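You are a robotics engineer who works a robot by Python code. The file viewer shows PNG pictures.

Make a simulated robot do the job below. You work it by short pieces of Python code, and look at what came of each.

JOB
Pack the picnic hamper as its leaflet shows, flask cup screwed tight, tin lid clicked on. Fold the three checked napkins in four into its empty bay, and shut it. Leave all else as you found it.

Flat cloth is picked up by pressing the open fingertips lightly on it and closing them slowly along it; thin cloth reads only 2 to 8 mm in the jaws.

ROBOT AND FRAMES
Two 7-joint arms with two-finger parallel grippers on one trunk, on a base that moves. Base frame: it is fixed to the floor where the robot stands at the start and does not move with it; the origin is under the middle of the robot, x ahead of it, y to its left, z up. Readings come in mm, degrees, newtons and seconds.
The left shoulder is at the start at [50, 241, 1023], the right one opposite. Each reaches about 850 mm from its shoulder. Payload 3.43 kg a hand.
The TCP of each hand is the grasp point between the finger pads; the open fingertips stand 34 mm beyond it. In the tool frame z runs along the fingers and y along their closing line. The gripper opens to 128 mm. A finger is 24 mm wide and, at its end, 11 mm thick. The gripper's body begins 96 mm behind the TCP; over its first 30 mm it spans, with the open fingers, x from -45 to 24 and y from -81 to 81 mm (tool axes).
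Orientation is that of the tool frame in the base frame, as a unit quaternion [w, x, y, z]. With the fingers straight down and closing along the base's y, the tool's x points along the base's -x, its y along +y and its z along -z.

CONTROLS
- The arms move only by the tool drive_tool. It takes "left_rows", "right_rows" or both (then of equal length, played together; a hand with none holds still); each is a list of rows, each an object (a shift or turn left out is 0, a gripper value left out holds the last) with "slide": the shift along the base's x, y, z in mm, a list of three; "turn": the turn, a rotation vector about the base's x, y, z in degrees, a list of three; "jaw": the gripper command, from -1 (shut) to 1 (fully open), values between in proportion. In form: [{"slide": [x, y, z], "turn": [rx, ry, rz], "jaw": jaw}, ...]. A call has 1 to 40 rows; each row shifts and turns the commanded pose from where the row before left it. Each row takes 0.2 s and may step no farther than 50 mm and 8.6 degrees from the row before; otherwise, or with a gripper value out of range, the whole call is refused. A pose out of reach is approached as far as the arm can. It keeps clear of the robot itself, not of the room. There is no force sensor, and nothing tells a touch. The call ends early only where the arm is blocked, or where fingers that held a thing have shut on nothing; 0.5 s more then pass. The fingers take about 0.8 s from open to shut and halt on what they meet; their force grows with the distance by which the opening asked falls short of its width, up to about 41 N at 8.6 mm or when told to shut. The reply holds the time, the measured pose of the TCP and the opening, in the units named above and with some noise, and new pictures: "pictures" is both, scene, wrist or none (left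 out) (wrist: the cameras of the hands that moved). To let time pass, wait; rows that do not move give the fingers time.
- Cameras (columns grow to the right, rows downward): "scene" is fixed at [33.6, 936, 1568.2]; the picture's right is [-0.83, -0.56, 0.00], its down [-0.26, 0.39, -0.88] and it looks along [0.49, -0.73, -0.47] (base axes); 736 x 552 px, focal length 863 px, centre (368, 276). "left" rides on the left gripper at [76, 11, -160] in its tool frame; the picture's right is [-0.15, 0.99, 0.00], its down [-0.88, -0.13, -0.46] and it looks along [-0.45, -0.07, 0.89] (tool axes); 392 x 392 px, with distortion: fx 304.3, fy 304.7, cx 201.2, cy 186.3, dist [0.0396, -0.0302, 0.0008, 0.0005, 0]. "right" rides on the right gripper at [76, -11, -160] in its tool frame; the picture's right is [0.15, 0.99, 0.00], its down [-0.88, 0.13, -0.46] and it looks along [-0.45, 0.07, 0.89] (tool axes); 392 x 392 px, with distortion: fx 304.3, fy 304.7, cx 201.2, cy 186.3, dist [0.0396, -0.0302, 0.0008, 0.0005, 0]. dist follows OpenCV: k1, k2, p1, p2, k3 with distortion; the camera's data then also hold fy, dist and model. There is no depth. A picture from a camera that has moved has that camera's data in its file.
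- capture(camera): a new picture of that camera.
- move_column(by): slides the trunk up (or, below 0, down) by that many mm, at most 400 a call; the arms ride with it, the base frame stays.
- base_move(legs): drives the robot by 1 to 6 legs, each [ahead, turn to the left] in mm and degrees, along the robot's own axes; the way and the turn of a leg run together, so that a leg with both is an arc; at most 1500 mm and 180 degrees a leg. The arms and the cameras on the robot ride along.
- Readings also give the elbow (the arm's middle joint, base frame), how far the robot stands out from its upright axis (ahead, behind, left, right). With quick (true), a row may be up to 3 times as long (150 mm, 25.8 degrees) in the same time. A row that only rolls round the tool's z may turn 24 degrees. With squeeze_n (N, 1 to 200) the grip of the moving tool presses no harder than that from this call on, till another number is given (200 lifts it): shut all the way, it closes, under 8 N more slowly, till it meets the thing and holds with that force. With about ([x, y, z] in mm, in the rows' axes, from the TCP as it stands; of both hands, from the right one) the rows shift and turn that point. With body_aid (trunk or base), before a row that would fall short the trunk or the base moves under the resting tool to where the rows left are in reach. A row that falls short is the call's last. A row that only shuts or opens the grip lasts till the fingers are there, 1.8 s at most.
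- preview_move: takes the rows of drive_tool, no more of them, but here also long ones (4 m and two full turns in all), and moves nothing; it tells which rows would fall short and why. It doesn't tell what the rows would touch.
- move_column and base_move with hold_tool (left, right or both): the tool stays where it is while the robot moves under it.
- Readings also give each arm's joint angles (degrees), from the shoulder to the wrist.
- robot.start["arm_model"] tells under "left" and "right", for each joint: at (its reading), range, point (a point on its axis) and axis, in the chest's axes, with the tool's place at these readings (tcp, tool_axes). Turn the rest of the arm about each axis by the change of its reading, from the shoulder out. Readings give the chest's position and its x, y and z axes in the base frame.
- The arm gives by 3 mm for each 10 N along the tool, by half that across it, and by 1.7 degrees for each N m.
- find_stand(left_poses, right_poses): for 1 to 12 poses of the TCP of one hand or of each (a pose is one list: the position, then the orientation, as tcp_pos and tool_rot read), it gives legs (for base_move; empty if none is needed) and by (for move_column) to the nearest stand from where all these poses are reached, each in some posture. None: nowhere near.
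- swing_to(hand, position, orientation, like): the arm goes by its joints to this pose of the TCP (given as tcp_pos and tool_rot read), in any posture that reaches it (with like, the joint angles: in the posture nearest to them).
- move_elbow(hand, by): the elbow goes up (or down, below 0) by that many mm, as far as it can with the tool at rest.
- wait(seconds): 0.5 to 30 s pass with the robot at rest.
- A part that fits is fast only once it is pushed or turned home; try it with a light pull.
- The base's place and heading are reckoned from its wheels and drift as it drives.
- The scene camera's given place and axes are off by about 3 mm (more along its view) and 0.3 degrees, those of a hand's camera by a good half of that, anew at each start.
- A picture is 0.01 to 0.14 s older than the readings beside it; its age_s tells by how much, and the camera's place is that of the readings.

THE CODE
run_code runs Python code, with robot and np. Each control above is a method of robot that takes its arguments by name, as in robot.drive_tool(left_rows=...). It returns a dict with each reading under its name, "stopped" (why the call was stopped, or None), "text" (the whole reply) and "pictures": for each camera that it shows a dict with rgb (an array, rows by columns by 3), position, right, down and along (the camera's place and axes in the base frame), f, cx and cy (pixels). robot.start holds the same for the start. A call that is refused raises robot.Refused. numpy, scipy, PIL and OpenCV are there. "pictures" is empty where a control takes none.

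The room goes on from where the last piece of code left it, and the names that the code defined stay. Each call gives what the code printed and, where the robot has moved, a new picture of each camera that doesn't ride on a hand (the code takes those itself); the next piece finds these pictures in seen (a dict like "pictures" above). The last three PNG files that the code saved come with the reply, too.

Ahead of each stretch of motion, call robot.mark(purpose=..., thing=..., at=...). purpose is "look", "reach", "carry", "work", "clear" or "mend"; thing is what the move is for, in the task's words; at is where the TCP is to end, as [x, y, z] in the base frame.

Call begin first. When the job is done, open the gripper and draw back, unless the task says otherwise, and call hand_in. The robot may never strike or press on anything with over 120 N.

Request:
begin()

```text
The code runs in /workdir/runs/start0.
clock: 0.0
left_tcp_pos: [437.7, 53.3, 1029.6]
left_tool_rot: [0.001, -0.001, 1.0, -0.001]
left_finger_gap: 128.0
left_joint angles: [128.6, 16.3, -99.7, 79.8, -53.9, 98.3, -116.9]
left_elbow: [289.0, 309.0, 1210.0]
right_tcp_pos: [302.6, -217.0, 1044.3]
right_tool_rot: [0.003, -0.001, 1.0, -0.004]
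right_finger_gap: 128.0
right_joint angles: [-9.8, 137.1, 47.2, 115.4, -36.0, 91.7, -129.0]
right_elbow: [104.0, -441.0, 1255.0]
trunk travel left (down, up): [-195.0, 206.0]
robot x, y, heading: [-0.6, -2.4, 0.0]
stands out: [480.0, 280.0, 380.0, 510.0]
chest position: [-0.0, 0.0, 1023.5]
chest axes: [[1.0, 0.0, 0.0], [0.0, 1.0, 0.0], [0.0, 0.0, 1.0]]
at 0 s; pictures: scene
```

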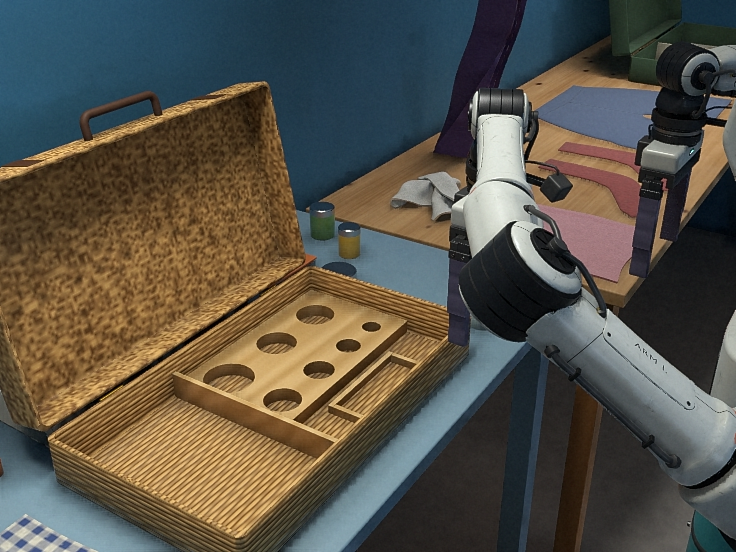

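```python
from PIL import Image
import json
print({k:(v if k not in('pictures',) else None) for k,v in robot.start.items()})
P={}
for c in ['scene','left','right']:
    r=robot.capture(camera=c)
    p=r['pictures'][c]; P[c]=p
    print(c,{k:v for k,v in p.items() if k!='rgb'})
    im=Image.fromarray(p['rgb']); im=im.resize((im.width*2,im.height*2),Image.LANCZOS); im.save(f'{c}.png')
```

```text
{'stopped': None, 'text': 'clock: 0.0\nleft_tcp_pos: [437.7, 53.3, 1029.6]\nleft_tool_rot: [0.001, -0.001, 1.0, -0.001]\nleft_finger_gap: 128.0\nleft_joint angles: [128.6, 16.3, -99.7, 79.8, -53.9, 98.3, -116.9]\nleft_elbow: [289.0, 309.0, 1210.0]\nright_tcp_pos: [302.6, -217.0, 1044.3]\nright_tool_rot: [0.003, -0.001, 1.0, -0.004]\nright_finger_gap: 128.0\nright_joint angles: [-9.8, 137.1, 47.2, 115.4, -36.0, 91.7, -129.0]\nright_elbow: [104.0, -441.0, 1255.0]\ntrunk travel left (down, up): [-195.0, 206.0]\nrobot x, y, heading: [-0.6, -2.4, 0.0]\nstands out: [480.0, 280.0, 380.0, 510.0]\nchest position: [-0.0, 0.0, 1023.5]\nchest axes: [[1.0, 0.0, 0.0], [0.0, 1.0, 0.0], [0.0, 0.0, 1.0]]', 'clock': 0.0, 'left_tcp_pos': [437.7, 53.3, 1029.6], 'left_tool_rot': [0.001, -0.001, 1.0, -0.001], 'left_finger_gap': 128.0, 'left_joint angles': [128.6, 16.3, -99.7, 79.8, -53.9, 98.3, -116.9], 'left_elbow': [289.0, 309.0, 1210.0], 'right_tcp_pos': [302.6, -217.0, 1044.3], 'right_tool_rot': [0.003, -0.001, 1.0, -0.004], 'right_finger_gap': 128.0, 'right_joint angles': [-9.8, 137.1, 47.2, 115.4, -36.0, 91.7, -129.0], 'right_elbow': [104.0, -441.0, 1255.0], 'trunk travel left (down, up)': [-195.0, 206.0], 'robot x, y, heading': [-0.6, -2.4, 0.0], 'stands out': [480.0, 280.0, 380.0, 510.0], 'chest position': [-0.0, 0.0, 1023.5], 'chest axes': [[1.0, 0.0, 0.0], [0.0, 1.0, 0.0], [0.0, 0.0, 1.0]],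 'pictures': None, 'arm_model': {'left': {'at': [128.62, 16.29, -99.72, 79.75, -53.95, 98.3, -116.9], 'range': [[-66.0, 170.0], [-23.0, 147.0], [-147.0, 147.0], [2.0, 144.0], [-164.0, 164.0], [-115.0, 115.0], [-172.0, 172.0]], 'point': [[50.0, 176.7, 0.0], [50.0, 241.1, 0.0], [119.7, 267.2, 55.7], [288.9, 309.2, 186.5], [345.7, 233.5, 212.3], [437.4, 53.7, 242.2], [437.5, 53.6, 187.2]], 'axis': [[0.0, -1.0, 0.0], [-0.6242, 0.0, 0.7813], [-0.7499, -0.2805, -0.5991], [0.5782, 0.1621, -0.7996], [-0.4497, 0.8811, -0.1466], [0.8907, 0.4546, 0.0002], [-0.0012, 0.0018, 1.0]], 'slides': [False, False, False, False, False, False, False], 'tcp': [437.7, 53.3, 6.2], 'tool_axes': [[-1.0, -0.0023, -0.0012], [-0.0023, 1.0, -0.0018], [0.0012, -0.0018, -1.0]]}, 'right': {'at': [-9.8, 137.14, 47.24, 115.4, -36.04, 91.74, -128.97], 'range': [[-66.0, 170.0], [-23.0, 147.0], [-147.0, 147.0], [2.0, 144.0], [-164.0, 164.0], [-115.0, 115.0], [-172.0, 172.0]], 'point': [[50.0, -176.8, 0.0], [50.0, -241.2, 0.0], [61.6, -304.4, 67.2], [103.7, -441.3, 231.4], [172.7, -374.3, 250.6], [300.7, -215.6, 256.9], [301.2, -215.9, 201.9]], 'axis': [[0.0, -1.0, 0.0], [-0.9854, 0.0, 0.1701], [0.1247, -0.6802, 0.7223], [-0.6449, 0.4976, 0.58], [0.6276, 0.7779, 0.0304], [-0.7781, 0.6281, -0.0099], [0.0077, -0.0061, -1.0]], 'slides': [False, False, False, False, False, False, False], 'tcp': [302.6, -217.0, 20.9], 'tool_axes': [[-1.0, -0.0009, -0.0077], [-0.0009, 1.0, -0.0061], [0.0077, -0.0061, -1.0]]}}}
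scene {'position': array([  33.6,  936. , 1568.2]), 'right': array([-0.831 , -0.5562,  0.    ]), 'down': array([-0.2615,  0.3906, -0.8826]), 'along': array([ 0.4909, -0.7335, -0.4701]), 'f': 863.4, 'cx': 368.0, 'cy': 276.0, 'age_s': 0.128}
left {'position': array([ 362.1,   63.7, 1189.4]), 'right': array([ 0.1433,  0.9897, -0.0036]), 'down': array([ 0.8808, -0.1258,  0.4564]), 'along': array([ 0.4512, -0.0686, -0.8898]), 'f': 304.3, 'cx': 201.2, 'cy': 186.3, 'fy': 304.7, 'dist': array([ 0.0396, -0.0302,  0.0008,  0.0005,  0.    ]), 'model': 'radial', 'age_s': 0.136}
right {'position': array([ 226.4, -227.2, 1202.8]), 'right': array([-0.1481,  0.989 , -0.009 ]), 'down': array([0.8771, 0.1355, 0.4608]), 'along': array([ 0.4569,  0.0603, -0.8875]), 'f': 304.3, 'cx': 201.2, 'cy': 186.3, 'fy': 304.7, 'dist': array([ 0.0396, -0.0302,  0.0008,  0.0005,  0.    ]), 'model': 'radial', 'age_s': 0.107}
at 0 s; pictures: scene.png, left.png, right.png
```

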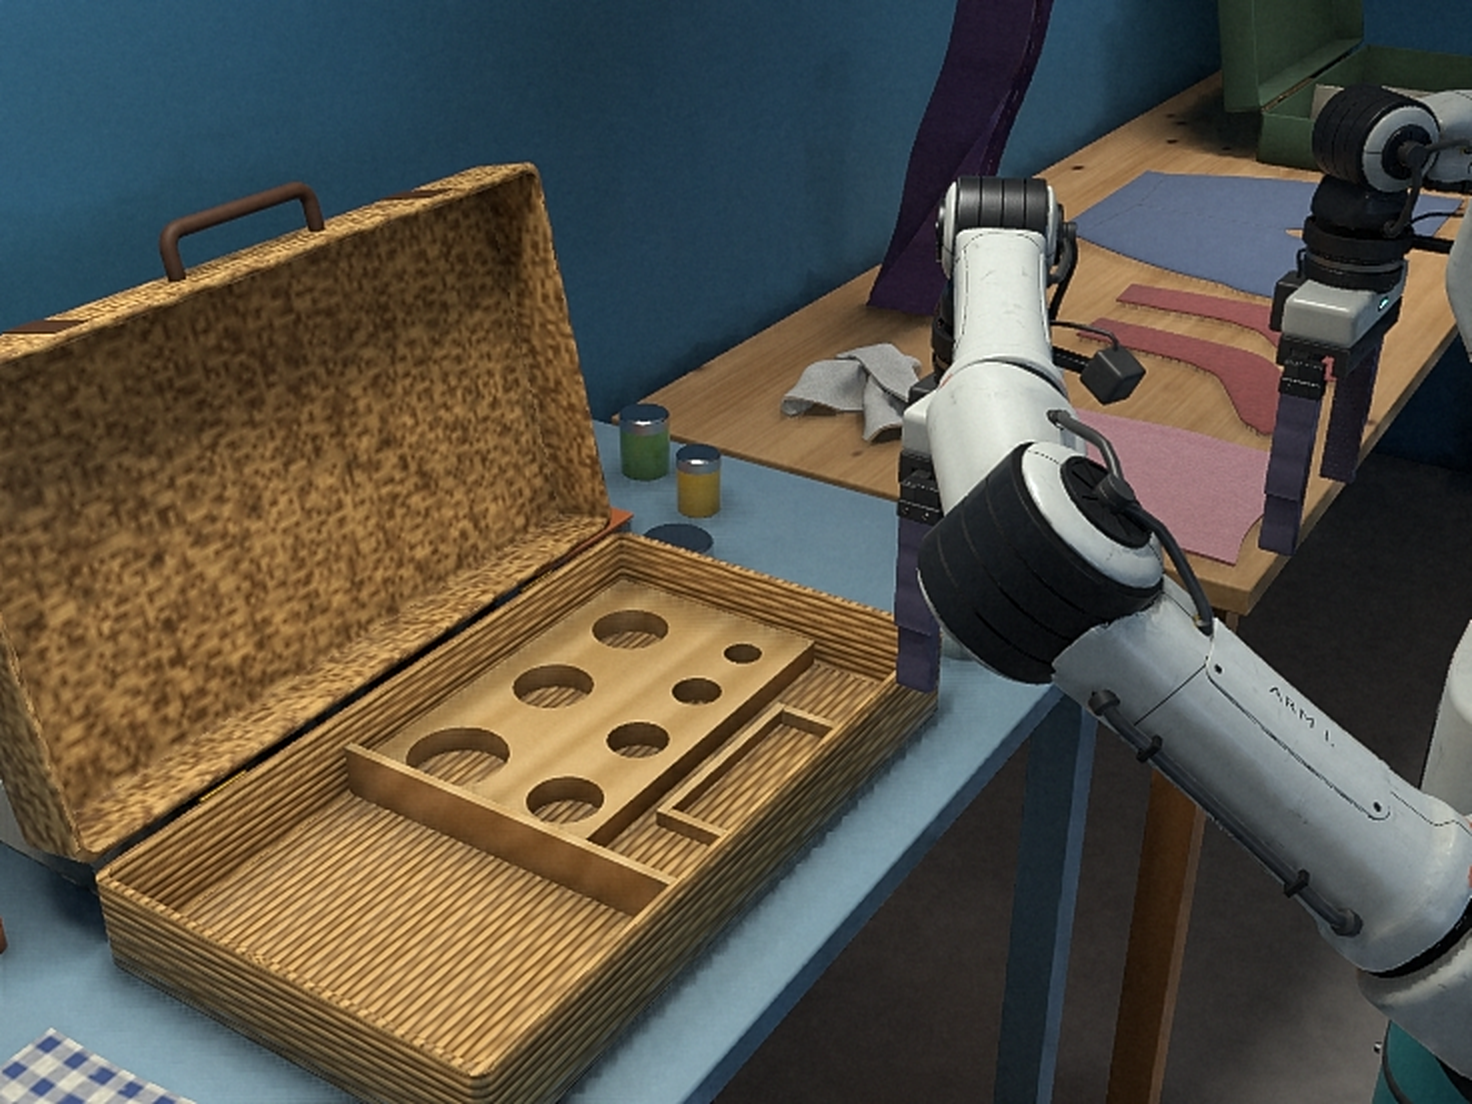

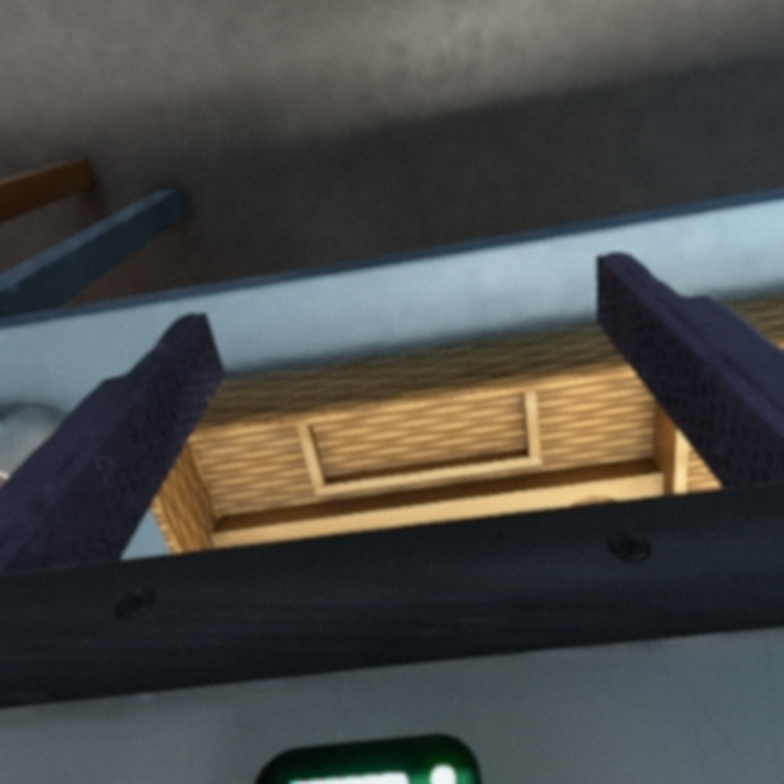

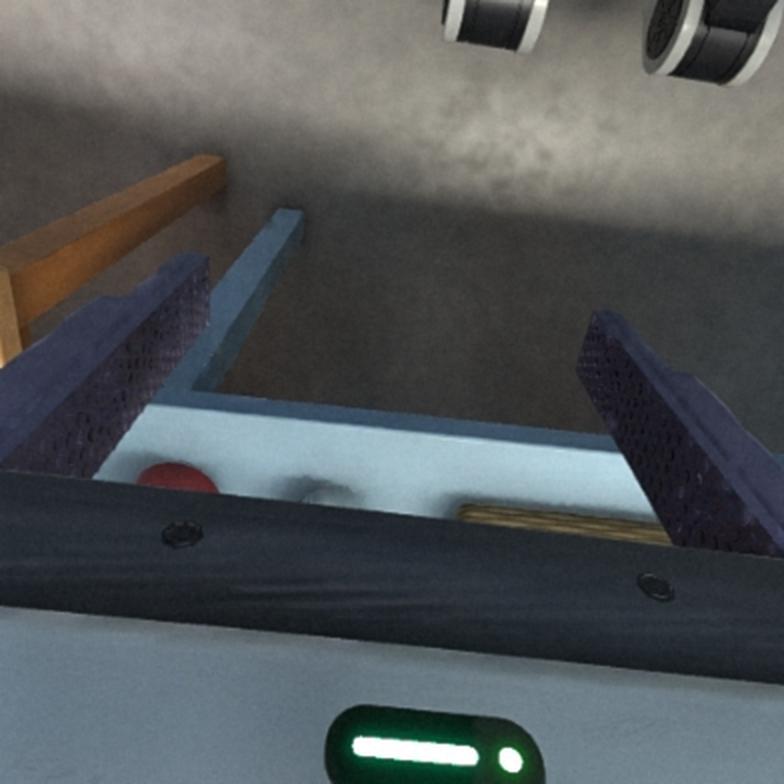

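```python
import cv2
from scipy.spatial.transform import Rotation as Rot
np.set_printoptions(precision=1,suppress=True,linewidth=150)
def q2R(q): return Rot.from_quat([q[1],q[2],q[3],q[0]]).as_matrix()
def R2q(R):
    q=Rot.from_matrix(R).as_quat(); return [float(q[3]),float(q[0]),float(q[1]),float(q[2])]
def Kof(p): return np.array([[p['f'],0,p['cx']],[0,p.get('fy',p['f']),p['cy']],[0,0,1.]])
def Rof(p):
    M=np.array([p['right'],p['down'],p['along']],float)
    U,_,V=np.linalg.svd(M); return U@V
def ray(p,uv):
    d=p.get('dist',None)
    n=cv2.undistortPoints(np.array([[uv]],float),Kof(p),None if d is None else np.array(d,float))[0,0]
    v=Rof(p).T@np.array([n[0],n[1],1.]); return np.array(p['position'],float),v/np.linalg.norm(v)
def onz(p,uv,z):
    o,v=ray(p,uv); return o+v*(z-o[2])/v[2]
def proj(p,X):
    X=np.atleast_2d(np.array(X,float)); C=(X-np.array(p['position']))@Rof(p).T
    d=p.get('dist',None)
    uv,_=cv2.projectPoints(C,np.zeros(3),np.zeros(3),Kof(p),None if d is None else np.array(d,float))
    return uv[:,0,:]
def tri(obs):
    A=np.zeros((3,3));b=np.zeros(3);L=[]
    for p,uv in obs:
        o,v=ray(p,uv);M=np.eye(3)-np.outer(v,v);A+=M;b+=M@o;L.append((o,M))
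    X=np.linalg.solve(A,b); return X,[round(float(np.linalg.norm(M@(X-o))),1) for o,M in L]
def crop(p,box,s,name,grid=None):
    im=Image.fromarray(p['rgb']).crop(box); im=im.resize((int(im.width*s),int(im.height*s)),Image.BICUBIC)
    if grid:
        from PIL import ImageDraw
        d=ImageDraw.Draw(im)
        for u in range((box[0]//grid+1)*grid,box[2],grid):
            x=(u+.5-box[0])*s; d.line([x,0,x,8],fill=(255,255,0)); d.text((x+2,8),str(u),fill=(255,255,0))
        for v in range((box[1]//grid+1)*grid,box[3],grid):
            y=(v+.5-box[1])*s; d.line([0,y,8,y],fill=(255,255,0)); d.text((10,y-5),str(v),fill=(255,255,0))
    im.save(name)
S0,L0,R0=P['scene'],P['left'],P['right']
print(tri([(S0,(391.5,353)),(L0,(160,248))]))
print(tri([(S0,(329,405.5)),(L0,(269,231))]))
for uv in [(48,438),(310,266),(462,343),(240,546)]:
    print(uv,onz(S0,uv,800),onz(S0,uv,850))
for uv in [(530,343),(345,550),(310,215)]:
    print(uv,onz(S0,uv,720),onz(S0,uv,750),onz(S0,uv,780))
print(onz(L0,(0,160),750),onz(L0,(390,100),750),onz(R0,(100,203),750),onz(R0,(300,224),750))
crop(S0,(0,380,200,552),5,'a.png',20)
crop(S0,(270,180,540,400),4,'b.png',20)
```

```text
(array([645. , -42.5, 816.9]), [1.7, 1.7])
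(array([643. , 124.4, 814.6]), [2.0, 2.0])
(48, 438) [939.7 387.3 800. ] [880.8 423.  850. ]
(310, 266) [ 952.  -234.4  800. ] [ 892.2 -158.3  850. ]
(462, 343) [ 575.8 -153.4  800. ] [540.5 -82.5 850. ]
(240, 546) [581.7 391.5 800. ] [546.  426.9 850. ]
(530, 343) [ 529.2 -335.8  720. ] [ 511.7 -290.8  750. ] [ 494.2 -245.8  780. ]
(345, 550) [519.9 263.6 720. ] [502.7 287.4 750. ] [485.5 311.2 780. ]
(310, 215) [1209.4 -569.6  720. ] [1167.8 -516.3  750. ] [1126.3 -463.1  780. ]
[ 495.8 -270.8  750. ] [488.  310.7 750. ] [ 518.2 -364.2  750. ] [507.2 -11.9 750. ]
at 0 s; pictures: a.png, b.png
```

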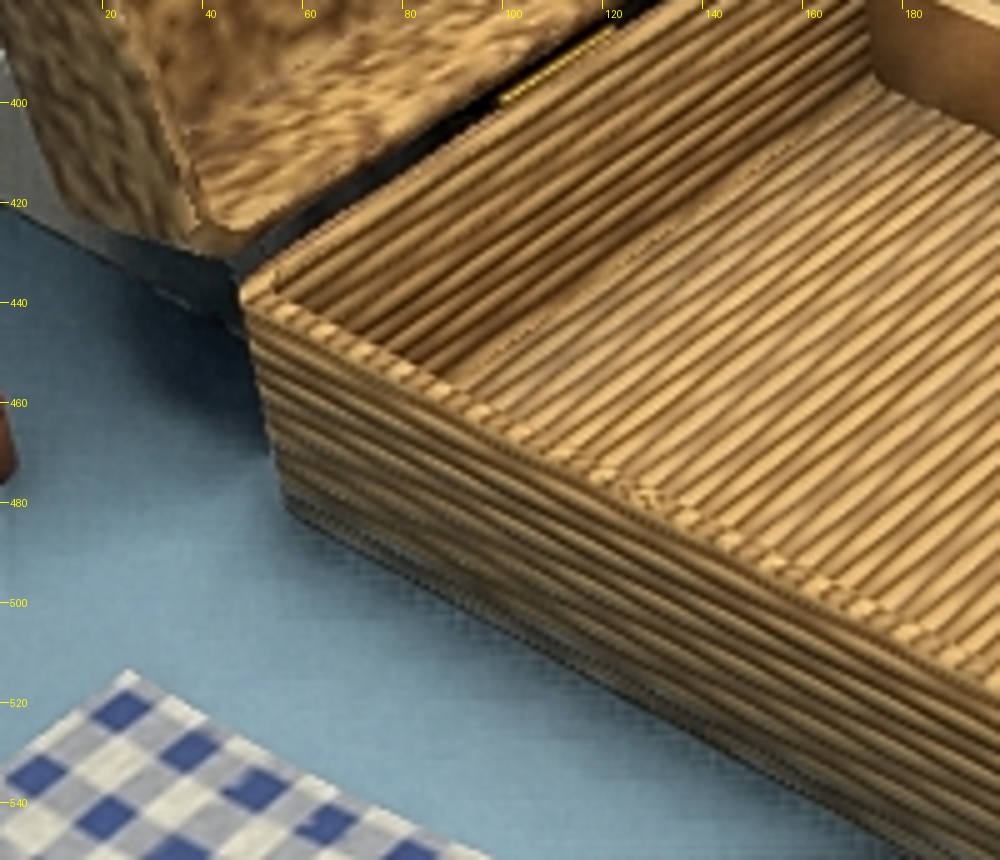

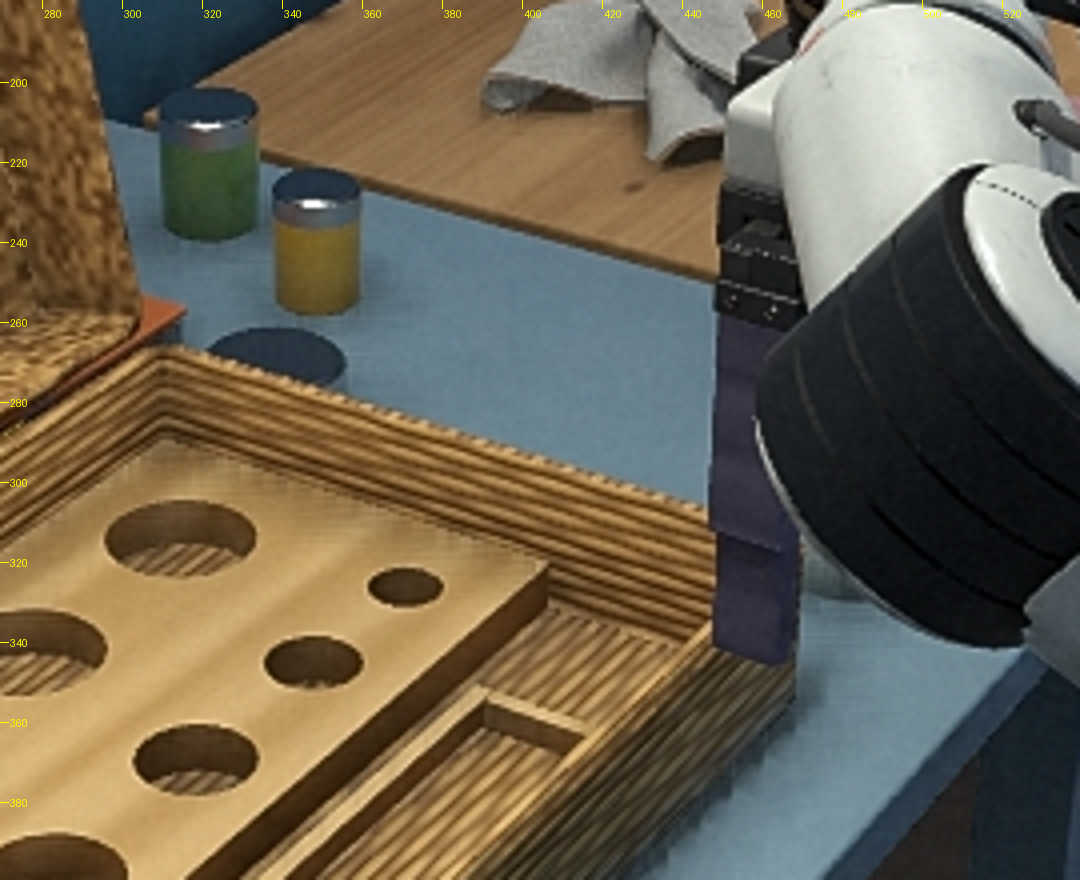

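```python
ST=dict(robot.start)
def upd(r):
    for k,v in r.items():
        if k not in('pictures',): ST[k]=v
    return r
def pose(h): return np.array(ST[h+'_tcp_pos'],float),q2R(ST[h+'_tool_rot'])
RD=np.diag([-1.,1,-1])
def Rz(a): return Rot.from_euler('z',a,degrees=True).as_matrix()
def Ry(a): return Rot.from_euler('y',a,degrees=True).as_matrix()
def Rx(a): return Rot.from_euler('x',a,degrees=True).as_matrix()
def ori(yaw=0,tilt=0,roll=0):
    # tilt>0: fingers lean forward (towards heading yaw); roll about the tool's own z
    return Rz(yaw)@Ry(-tilt)@RD@Rz(roll)
def jaw_of(g): return float(np.clip(g/64.-1,-1,1))
def seg(p0,R0_,p1,R1,step=45,astep=8,n=None,j0=None,j1=None):
    rv=Rot.from_matrix(R1@R0_.T).as_rotvec(degrees=True); d=np.array(p1,float)-p0
    if n is None: n=max(1,int(np.ceil(max(np.linalg.norm(d)/step,np.linalg.norm(rv)/astep))))
    rows=[]
    for i in range(n):
        r={'slide':[float(x) for x in d/n],'turn':[float(x) for x in rv/n]}
        if j1 is not None: r['jaw']=float(j1)
        rows.append(r)
    return rows
def path(h,wps,start=None):
    # wps: list of dict(p=,R=,gap=,step=,n=)
    p,R=start if start is not None else pose(h); rows=[]
    for w in wps:
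        p1=np.array(w.get('p',p),float);R1=w.get('R',R)
        rows+=seg(p,R,p1,R1,step=w.get('step',45),astep=w.get('astep',8),n=w.get('n'),j1=(jaw_of(w['gap']) if 'gap' in w else None))
        p,R=p1,R1
    return rows
Z={'slide':[0,0,0],'turn':[0,0,0]}
def brief(r):
    print('t',r.get('clock'),'stopped:',r.get('stopped'))
    for h in('left','right'):
        p,R=pose(h)
        print(' ',h,p,'z',np.round(R[:,2],2).tolist(),'y',np.round(R[:,1],2).tolist(),'gap',ST[h+'_finger_gap'],'q',ST[h+'_joint angles'],'elb',ST[h+'_elbow'])
    print('  base',ST['robot x, y, heading'],'chest',ST['chest position'])
def drive(left=None,right=None,quiet=False,**kw):
    if left is not None and right is not None:
        n=max(len(left),len(right)); left=left+[dict(Z)]*(n-len(left)); right=right+[dict(Z)]*(n-len(right))
    n=len(left if left is not None else right)
    for i in range(0,n,40):
        a={}
        if left is not None:a['left_rows']=left[i:i+40]
        if right is not None:a['right_rows']=right[i:i+40]
        r=upd(robot.drive_tool(**a,**kw))
        if r['stopped']: print('STOPPED',r['stopped']); break
    if not quiet: brief(r)
    return r
def prev(left=None,right=None):
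    if left is not None and right is not None:
        n=max(len(left),len(right)); left=left+[dict(Z)]*(n-len(left)); right=right+[dict(Z)]*(n-len(right))
    a={}
    if left is not None:a['left_rows']=left
    if right is not None:a['right_rows']=right
    r=robot.preview_move(**a); print(r['text']); return r
def cap(c,name=None,s=2.5,rot=False):
    p=robot.capture(camera=c)['pictures'][c]
    if name: 
        crop(p,(0,0,p['rgb'].shape[1],p['rgb'].shape[0]),s,name,grid=20 if c!='scene' else 40)
    return p
print(onz(R0,(248,22),30),onz(R0,(355,40),30), onz(R0,(145,107),0),onz(L0,(88,97),0))
lr=path('left',[dict(p=[520,520,1170],R=ori(10,14))])
rr=path('right',[dict(p=[520,-340,1170],R=ori(0,14))])
rr=path('right',[dict(p=[520,-340,1170],R=ori(0,14),n=len(lr))])
r=prev(lr,rr)
```

```text
[190.5 -84.1  30. ] [190.9 289.9  30. ] [ 533.3 -415.     0. ] [ 527.  -399.6    0. ]
left hand would fall short: row 10, 11 (row 10: joint 6, 7 at its end (1 is at the shoulder); short by 18.0 mm and 0.0 degrees; the last pose is in reach with the trunk moved by 100.0 mm; with body_aid the robot looks for a place from which the rows are in reach)
at 0 s; pictures: scene
```

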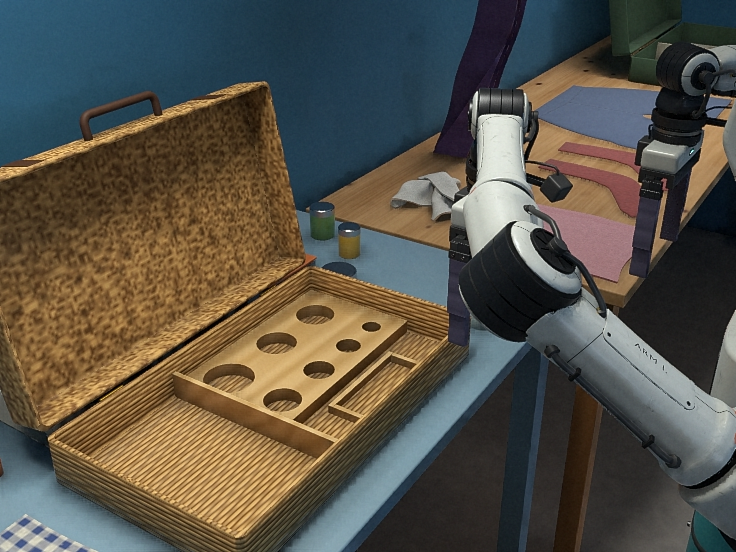

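```python
AM=robot.start['arm_model']
def fk(h,q,full=False):
    m=AM[h];R=np.eye(3);t=np.zeros(3);pts=[];axs=[]
    for i in range(7):
        a=np.array(m['axis'][i]);a=a/np.linalg.norm(a);pt=np.array(m['point'][i])
        pts.append(R@pt+t);axs.append(R@a)
        Ri=Rot.from_rotvec(a*np.radians(q[i]-m['at'][i])).as_matrix()
        t=R@(pt-Ri@pt)+t;R=R@Ri
    p=R@np.array(m['tcp'])+t;Rt=R@np.array(m['tool_axes']).T
    return (p,Rt,np.array(pts),np.array(axs)) if full else (p,Rt)
print(fk('left',ST['left_joint angles']))
for yaw,tilt,p in [(20,20,[520,500,1130]),(30,20,[520,480,1130]),(10,22,[520,520,1120]),(0,22,[520,520,1120])]:
    lr=path('left',[dict(p=p,R=ori(yaw,tilt))])
    prev(lr)
```

```text
(array([437.3,  53.2,   6. ]), array([[-1., -0.,  0.],
       [-0.,  1., -0.],
       [-0., -0., -1.]]))
every row is in reach
every row is in reach
every row is in reach
left hand would fall short: row 10, 11 (row 10: joint 7 at its end (1 is at the shoulder); short by 8.0 mm and 0.0 degrees; another posture of the arm reaches the last pose; with body_aid the robot looks for a place from which the rows are in reach)
at 0 s; pictures: scene
```

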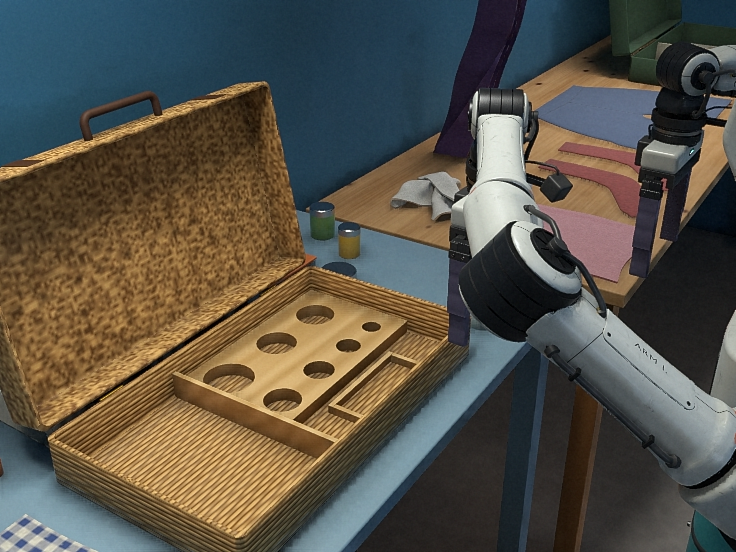

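```python
robot.mark(purpose='look',thing='leaflet, picnic things and napkins',at=[520,520,1140])
lr=path('left',[dict(p=[520,520,1140],R=ori(22,20))])
rr=path('right',[dict(p=[520,-330,1140],R=ori(0,18),n=len(lr))])
drive(lr,rr)
L1=cap('left','l.png',3);R1=cap('right','r.png',3)
```

```text
t 2.8 stopped: None
  left [ 519.7  519.2 1139.5] z [0.32, 0.13, -0.94] y [-0.37, 0.93, -0.0] gap 128.0 q [138.5, 47.7, -108.8, 46.8, -85.7, 105.9, -163.8] elb [202.0, 458.0, 1187.0]
  right [ 520.4 -330.9 1140.1] z [0.31, 0.0, -0.95] y [-0.0, 1.0, -0.0] gap 128.0 q [-30.2, 142.2, 53.6, 67.1, -57.9, 95.5, -159.7] elb [188.0, -419.0, 1238.0]
  base [-0.6, -2.4, 0.0] chest [0.1, -0.2, 1023.8]
at 3 s; pictures: scene, l.png, r.png
```

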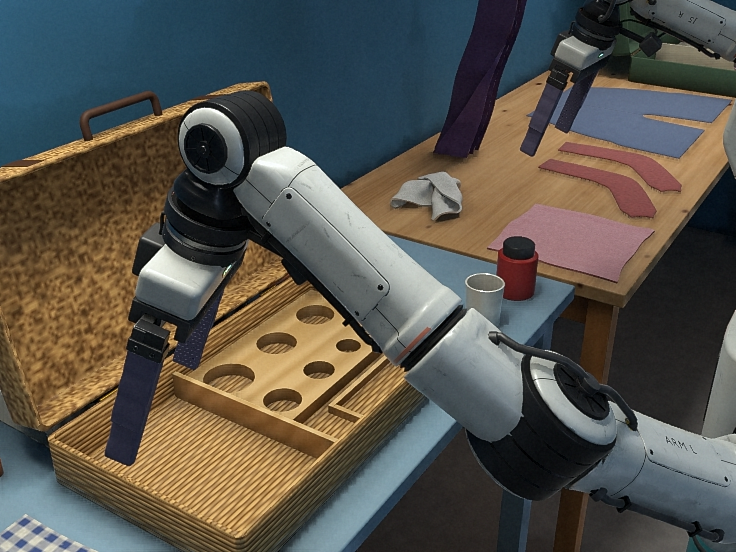

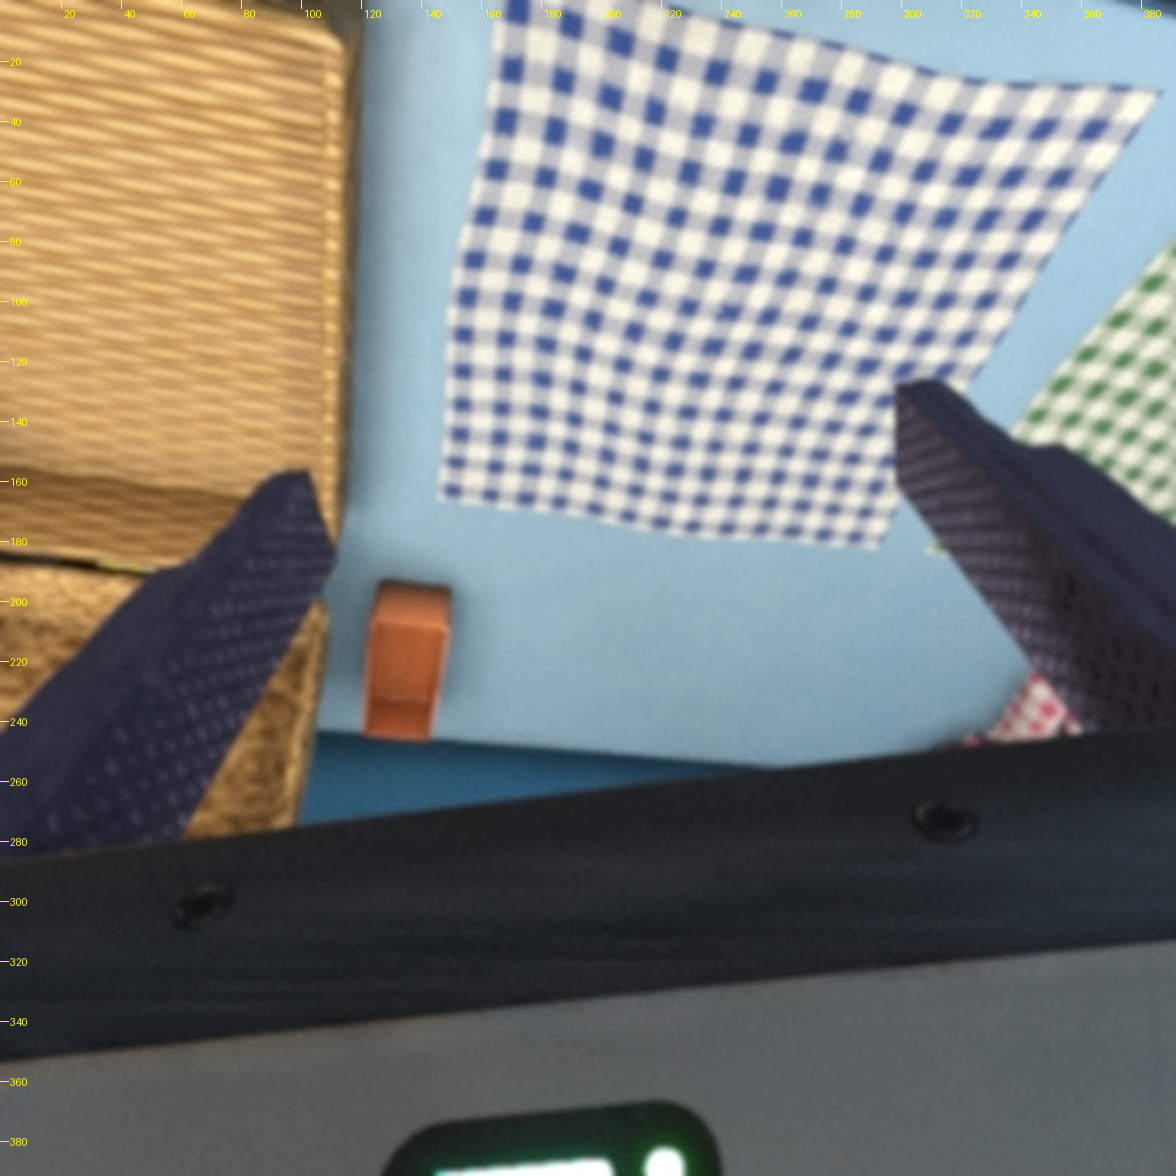

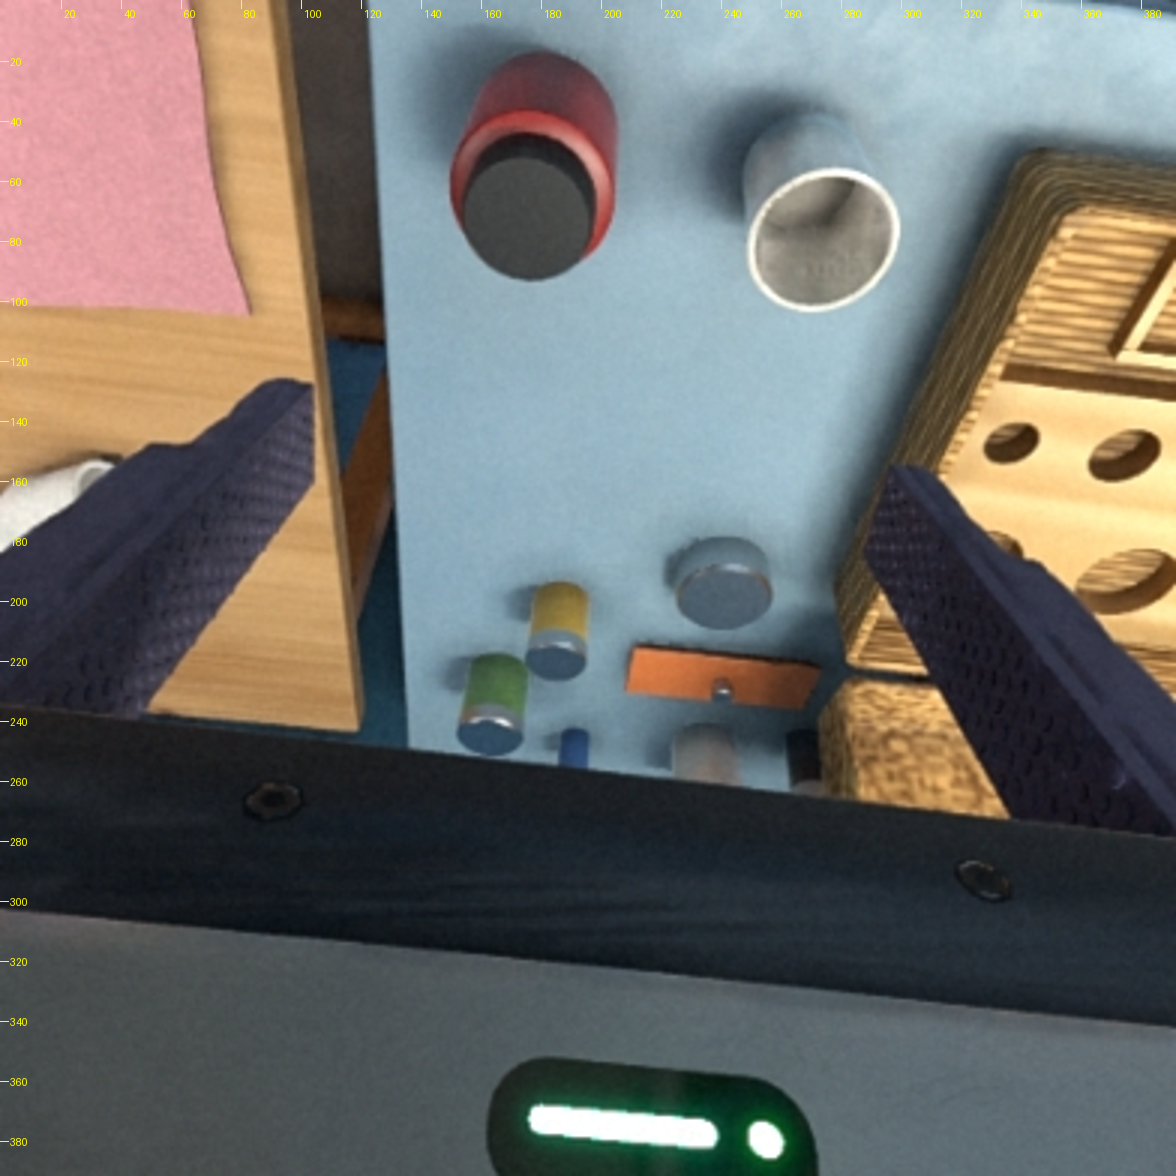

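```python
S1=seen['scene']
print('napkin corner',tri([(S0,(25,513.5)),(L1,(145.5,166))]))
print('flask top',tri([(S1,(519,243.5)),(R1,(176,71))]))
print('tumbler top',tri([(S1,(484.5,281)),(R1,(273.5,79))]))
print('yellow top',tri([(S0,(348.5,226.5)),(R1,(185,218))]))
print('green top',tri([(S0,(321.5,206)),(R1,(163,244))]))
print('cup top',tri([(S0,(338.5,269)),(R1,(241,199))]))
print('lid corner',tri([(S0,(316,257)),(R1,(211,215))]))
crop(R1,(130,160,310,280),6,'a.png',10)
crop(S1,(440,210,590,340),7,'b.png',10)
```

```text
napkin corner (array([844.6, 496.5, 793.9]), [1.9, 1.9])
flask top (array([ 578.3, -366.6,  894.2]), [3.0, 3.0])
tumbler top (array([ 578.5, -237.6,  875.1]), [4.3, 4.3])
yellow top (array([ 920. , -323.1,  854.7]), [3.7, 3.7])
green top (array([1017.4, -364.7,  861. ]), [2.6, 2.6])
cup top (array([ 865.2, -210.9,  826.7]), [2.4, 2.4])
lid corner (array([ 955.8, -261. ,  805.2]), [2.2, 2.2])
at 3 s; pictures: a.png, b.png
```

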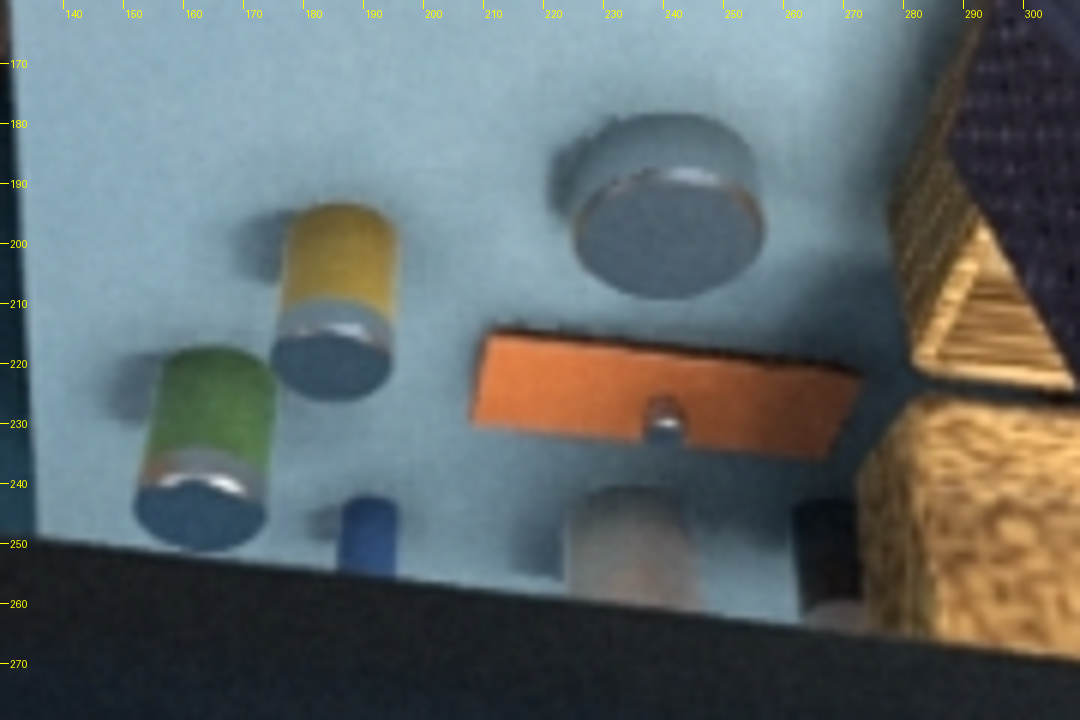

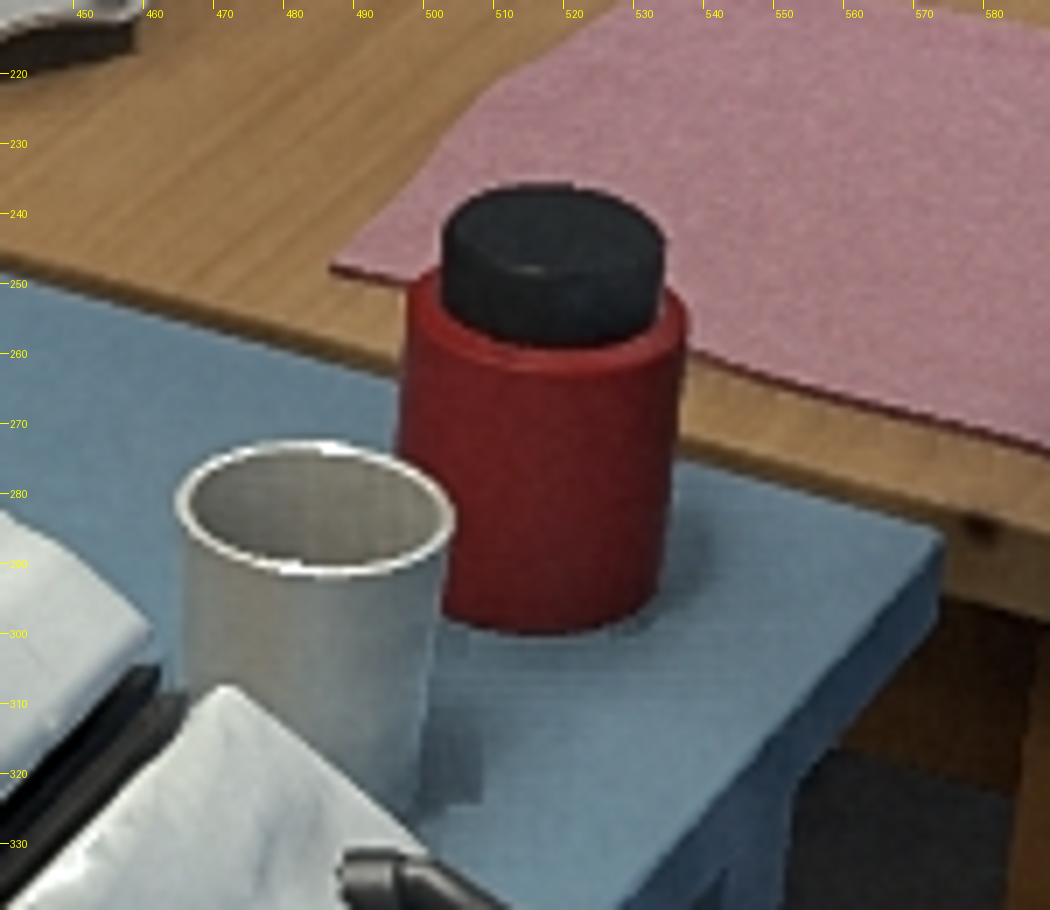

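```python
ZT=792
for uv in [(0,421),(45,445),(0,390)]: print(onz(S0,uv,ZT))
for uv in [(712,375),(688,530),(720,320)]:
    o,v=ray(S0,uv); print([o+v*(y-o[1])/v[1] for y in(100,0,-100)])
for uv in [(146,166),(292,182),(386,31),(168,0),(310,183),(345,225),(110,243),(250,256)]: print('L',uv,onz(L1,uv,ZT))
for uv in [(191,243),(234,242),(267,243),(135,248),(123,0),(350,0)]: print('R',uv,onz(R1,uv,ZT))
lr=path('left',[dict(p=[560,640,1150],R=ori(55,36))])
rr=path('right',[dict(p=[640,-290,1120],R=ori(8,32),n=len(lr))])
r=prev(lr,rr)
```

```text
[1039.4  395.2  792. ]
[939.9 393.9 792. ]
[1106.1  347.4  792. ]
[array([ 152.8,  100. , 1043.6]), array([167.1,   0. , 980.8]), array([ 181.4, -100. ,  918.1])]
[array([141. , 100. , 828.5]), array([153.9,   0. , 740. ]), array([ 166.7, -100. ,  651.5])]
[array([ 157. ,  100. , 1110.3]), array([ 171.7,    0. , 1055.5]), array([ 186.5, -100. , 1000.8])]
L (146, 166) [843.5 497.3 792. ]
L (292, 182) [827.  824.9 792. ]
L (386, 31) [498.1 815.  792. ]
L (168, 0) [531.8 491.4 792. ]
L (310, 183) [821.9 867.4 792. ]
L (345, 225) [ 952.9 1043.7  792. ]
L (110, 243) [1149.1  435.2  792. ]
L (250, 256) [1150.3  845.7  792. ]
R (191, 243) [1096.1 -292.9  792. ]
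R (234, 242) [1067.  -180.1  792. ]
R (267, 243) [1052.8  -93.9  792. ]
R (135, 248) [1153.1 -445.2  792. ]
R (123, 0) [ 535.5 -454.4  792. ]
R (350, 0) [ 488.8 -151.3  792. ]
every row is in reach
at 3 s; pictures: scene
```

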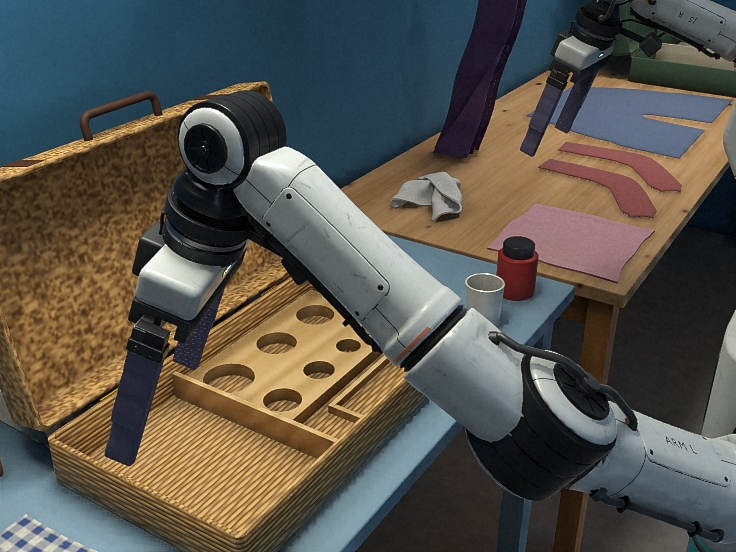

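```python
robot.mark(purpose='look',thing='leaflet, picnic things and napkins',at=[560,640,1150])
drive(lr,rr)
L2=cap('left','l.png',3);R2=cap('right','r.png',3)
```

```text
t 4.5 stopped: None
  left [ 561.2  640.  1150.6] z [0.33, 0.48, -0.81] y [-0.82, 0.57, 0.0] gap 128.0 q [131.1, 36.9, -115.2, 19.7, -99.1, 89.3, -152.0] elb [251.0, 413.0, 1187.0]
  right [ 640.  -289.2 1120. ] z [0.52, 0.07, -0.85] y [-0.14, 0.99, 0.0] gap 128.0 q [-48.8, 146.8, 71.1, 56.4, -71.9, 81.7, -166.2] elb [257.0, -395.0, 1196.0]
  base [-0.6, -2.4, 0.0] chest [0.2, -0.2, 1023.2]
at 4 s; pictures: scene, l.png, r.png
```

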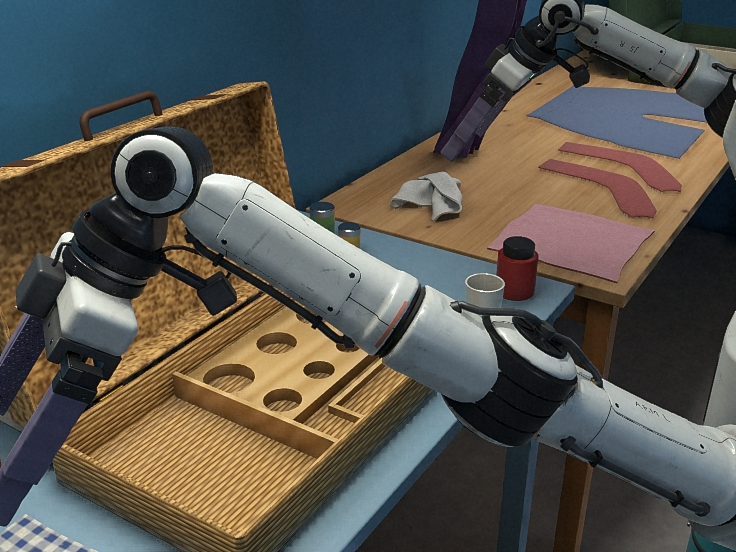

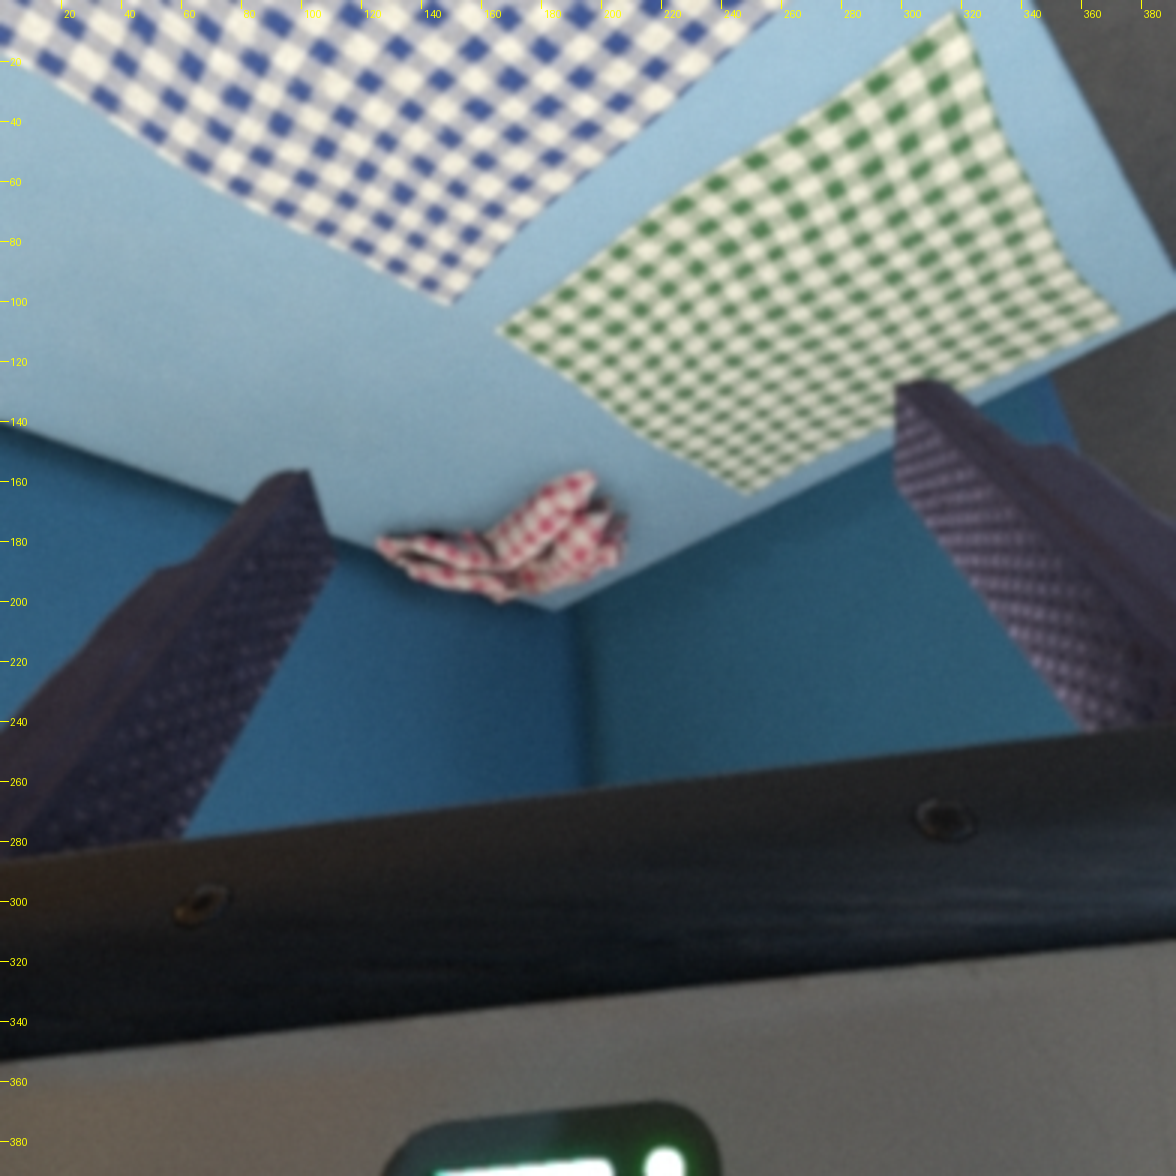

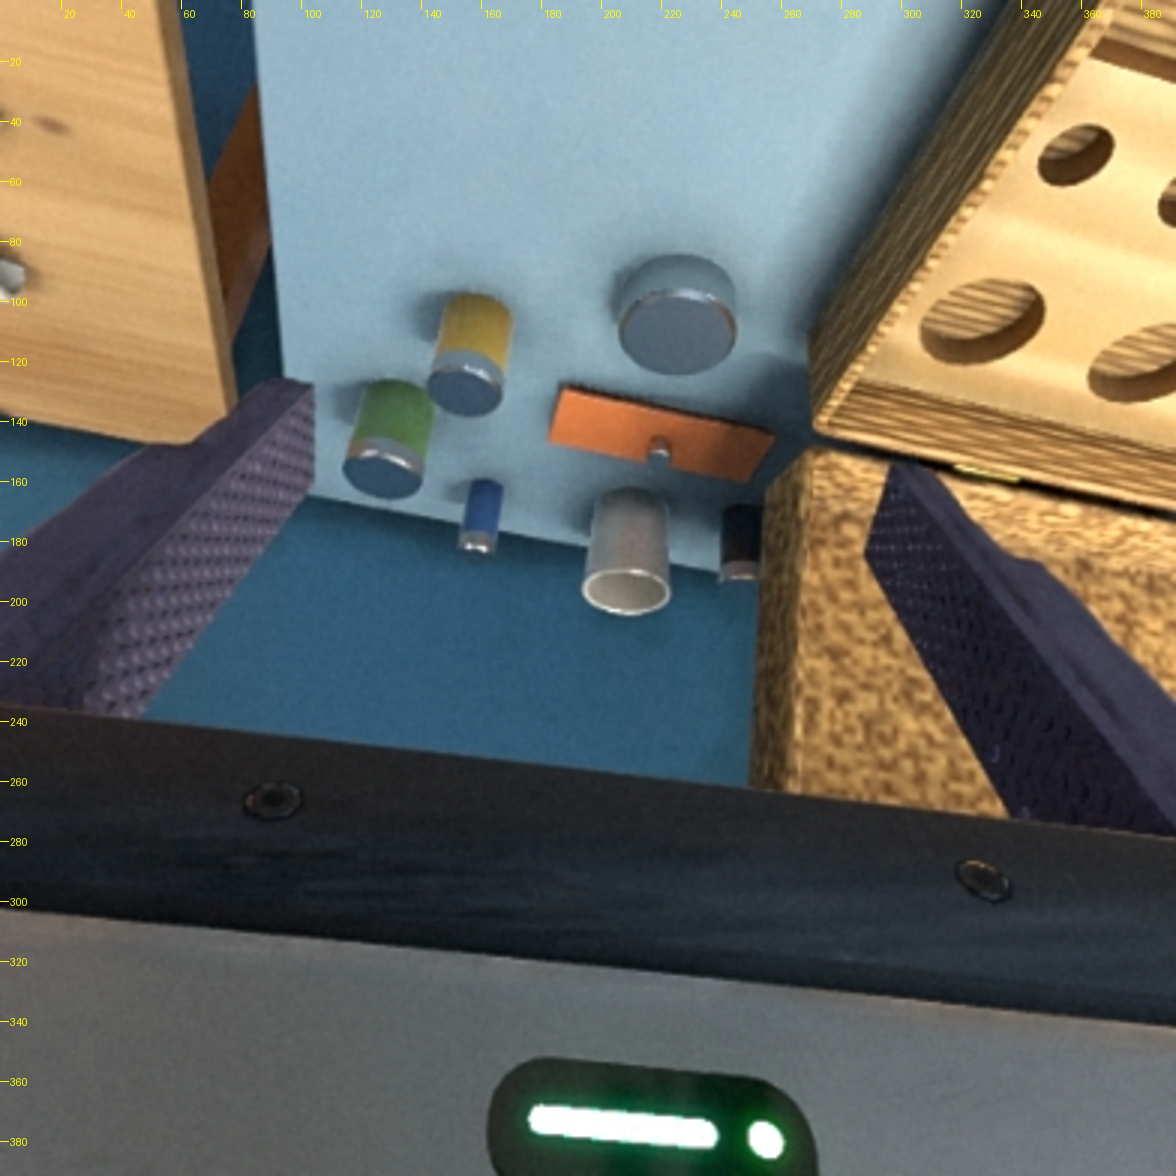

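```python
S2=seen['scene']
print('hole small',tri([(S0,(371,326.5)),(R1,(337,147)),(R2,(358,51))]))
print('hole far right',tri([(S0,(315,314)),(R2,(327,106.5))]))
print('hole 2',tri([(S0,(348,345)),(R1,(374,151))]))
print('rim BR',tri([(S0,(310.5,266)),(R1,(282,220)),(R2,(271,142))]))
print('blue top',tri([(R2,(158,181)),(R1,(190,260))]))
for uv in [(165,109),(250,164),(373,106),(317,3),(150,102),(184,202),(391,102),(347,0),(391,92),(124,180),(196,157),(209,175)]: print('L',uv,onz(L2,uv,ZT))
crop(S0,(160,260,460,480),4.5,'a.png',10)
crop(R2,(100,70,300,220),6,'b.png',10)
crop(S0,(0,60,330,300),4,'c.png',10)
```

```text
hole small (array([701.7, -76.2, 825.3]), [3.8, 2.4, 1.5])
hole far right (array([801.7, -55. , 827.1]), [3.0, 3.0])
hole 2 (array([701.1,  -9.3, 824.8]), [3.9, 3.9])
rim BR (array([ 864.6, -126.3,  869.8]), [2.1, 2.4, 1.4])
blue top (array([1111.7, -290.2,  838.8]), [3.5, 3.5])
L (165, 109) [820.8 861.4 792. ]
L (250, 164) [ 826.4 1192.3  792. ]
L (373, 106) [ 499.9 1199.4  792. ]
L (317, 3) [494.4 874.8 792. ]
L (150, 102) [826.  825.5 792. ]
L (184, 202) [1124.6 1225.1  792. ]
L (391, 102) [ 466.9 1216.7  792. ]
L (347, 0) [459.2 903.7 792. ]
L (391, 92) [ 459.1 1180.8  792. ]
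L (124, 180) [1123.5  975.5  792. ]
L (196, 157) [ 902.8 1046.6  792. ]
L (209, 175) [ 943.8 1148.4  792. ]
at 4 s; pictures: a.png, b.png, c.png
```

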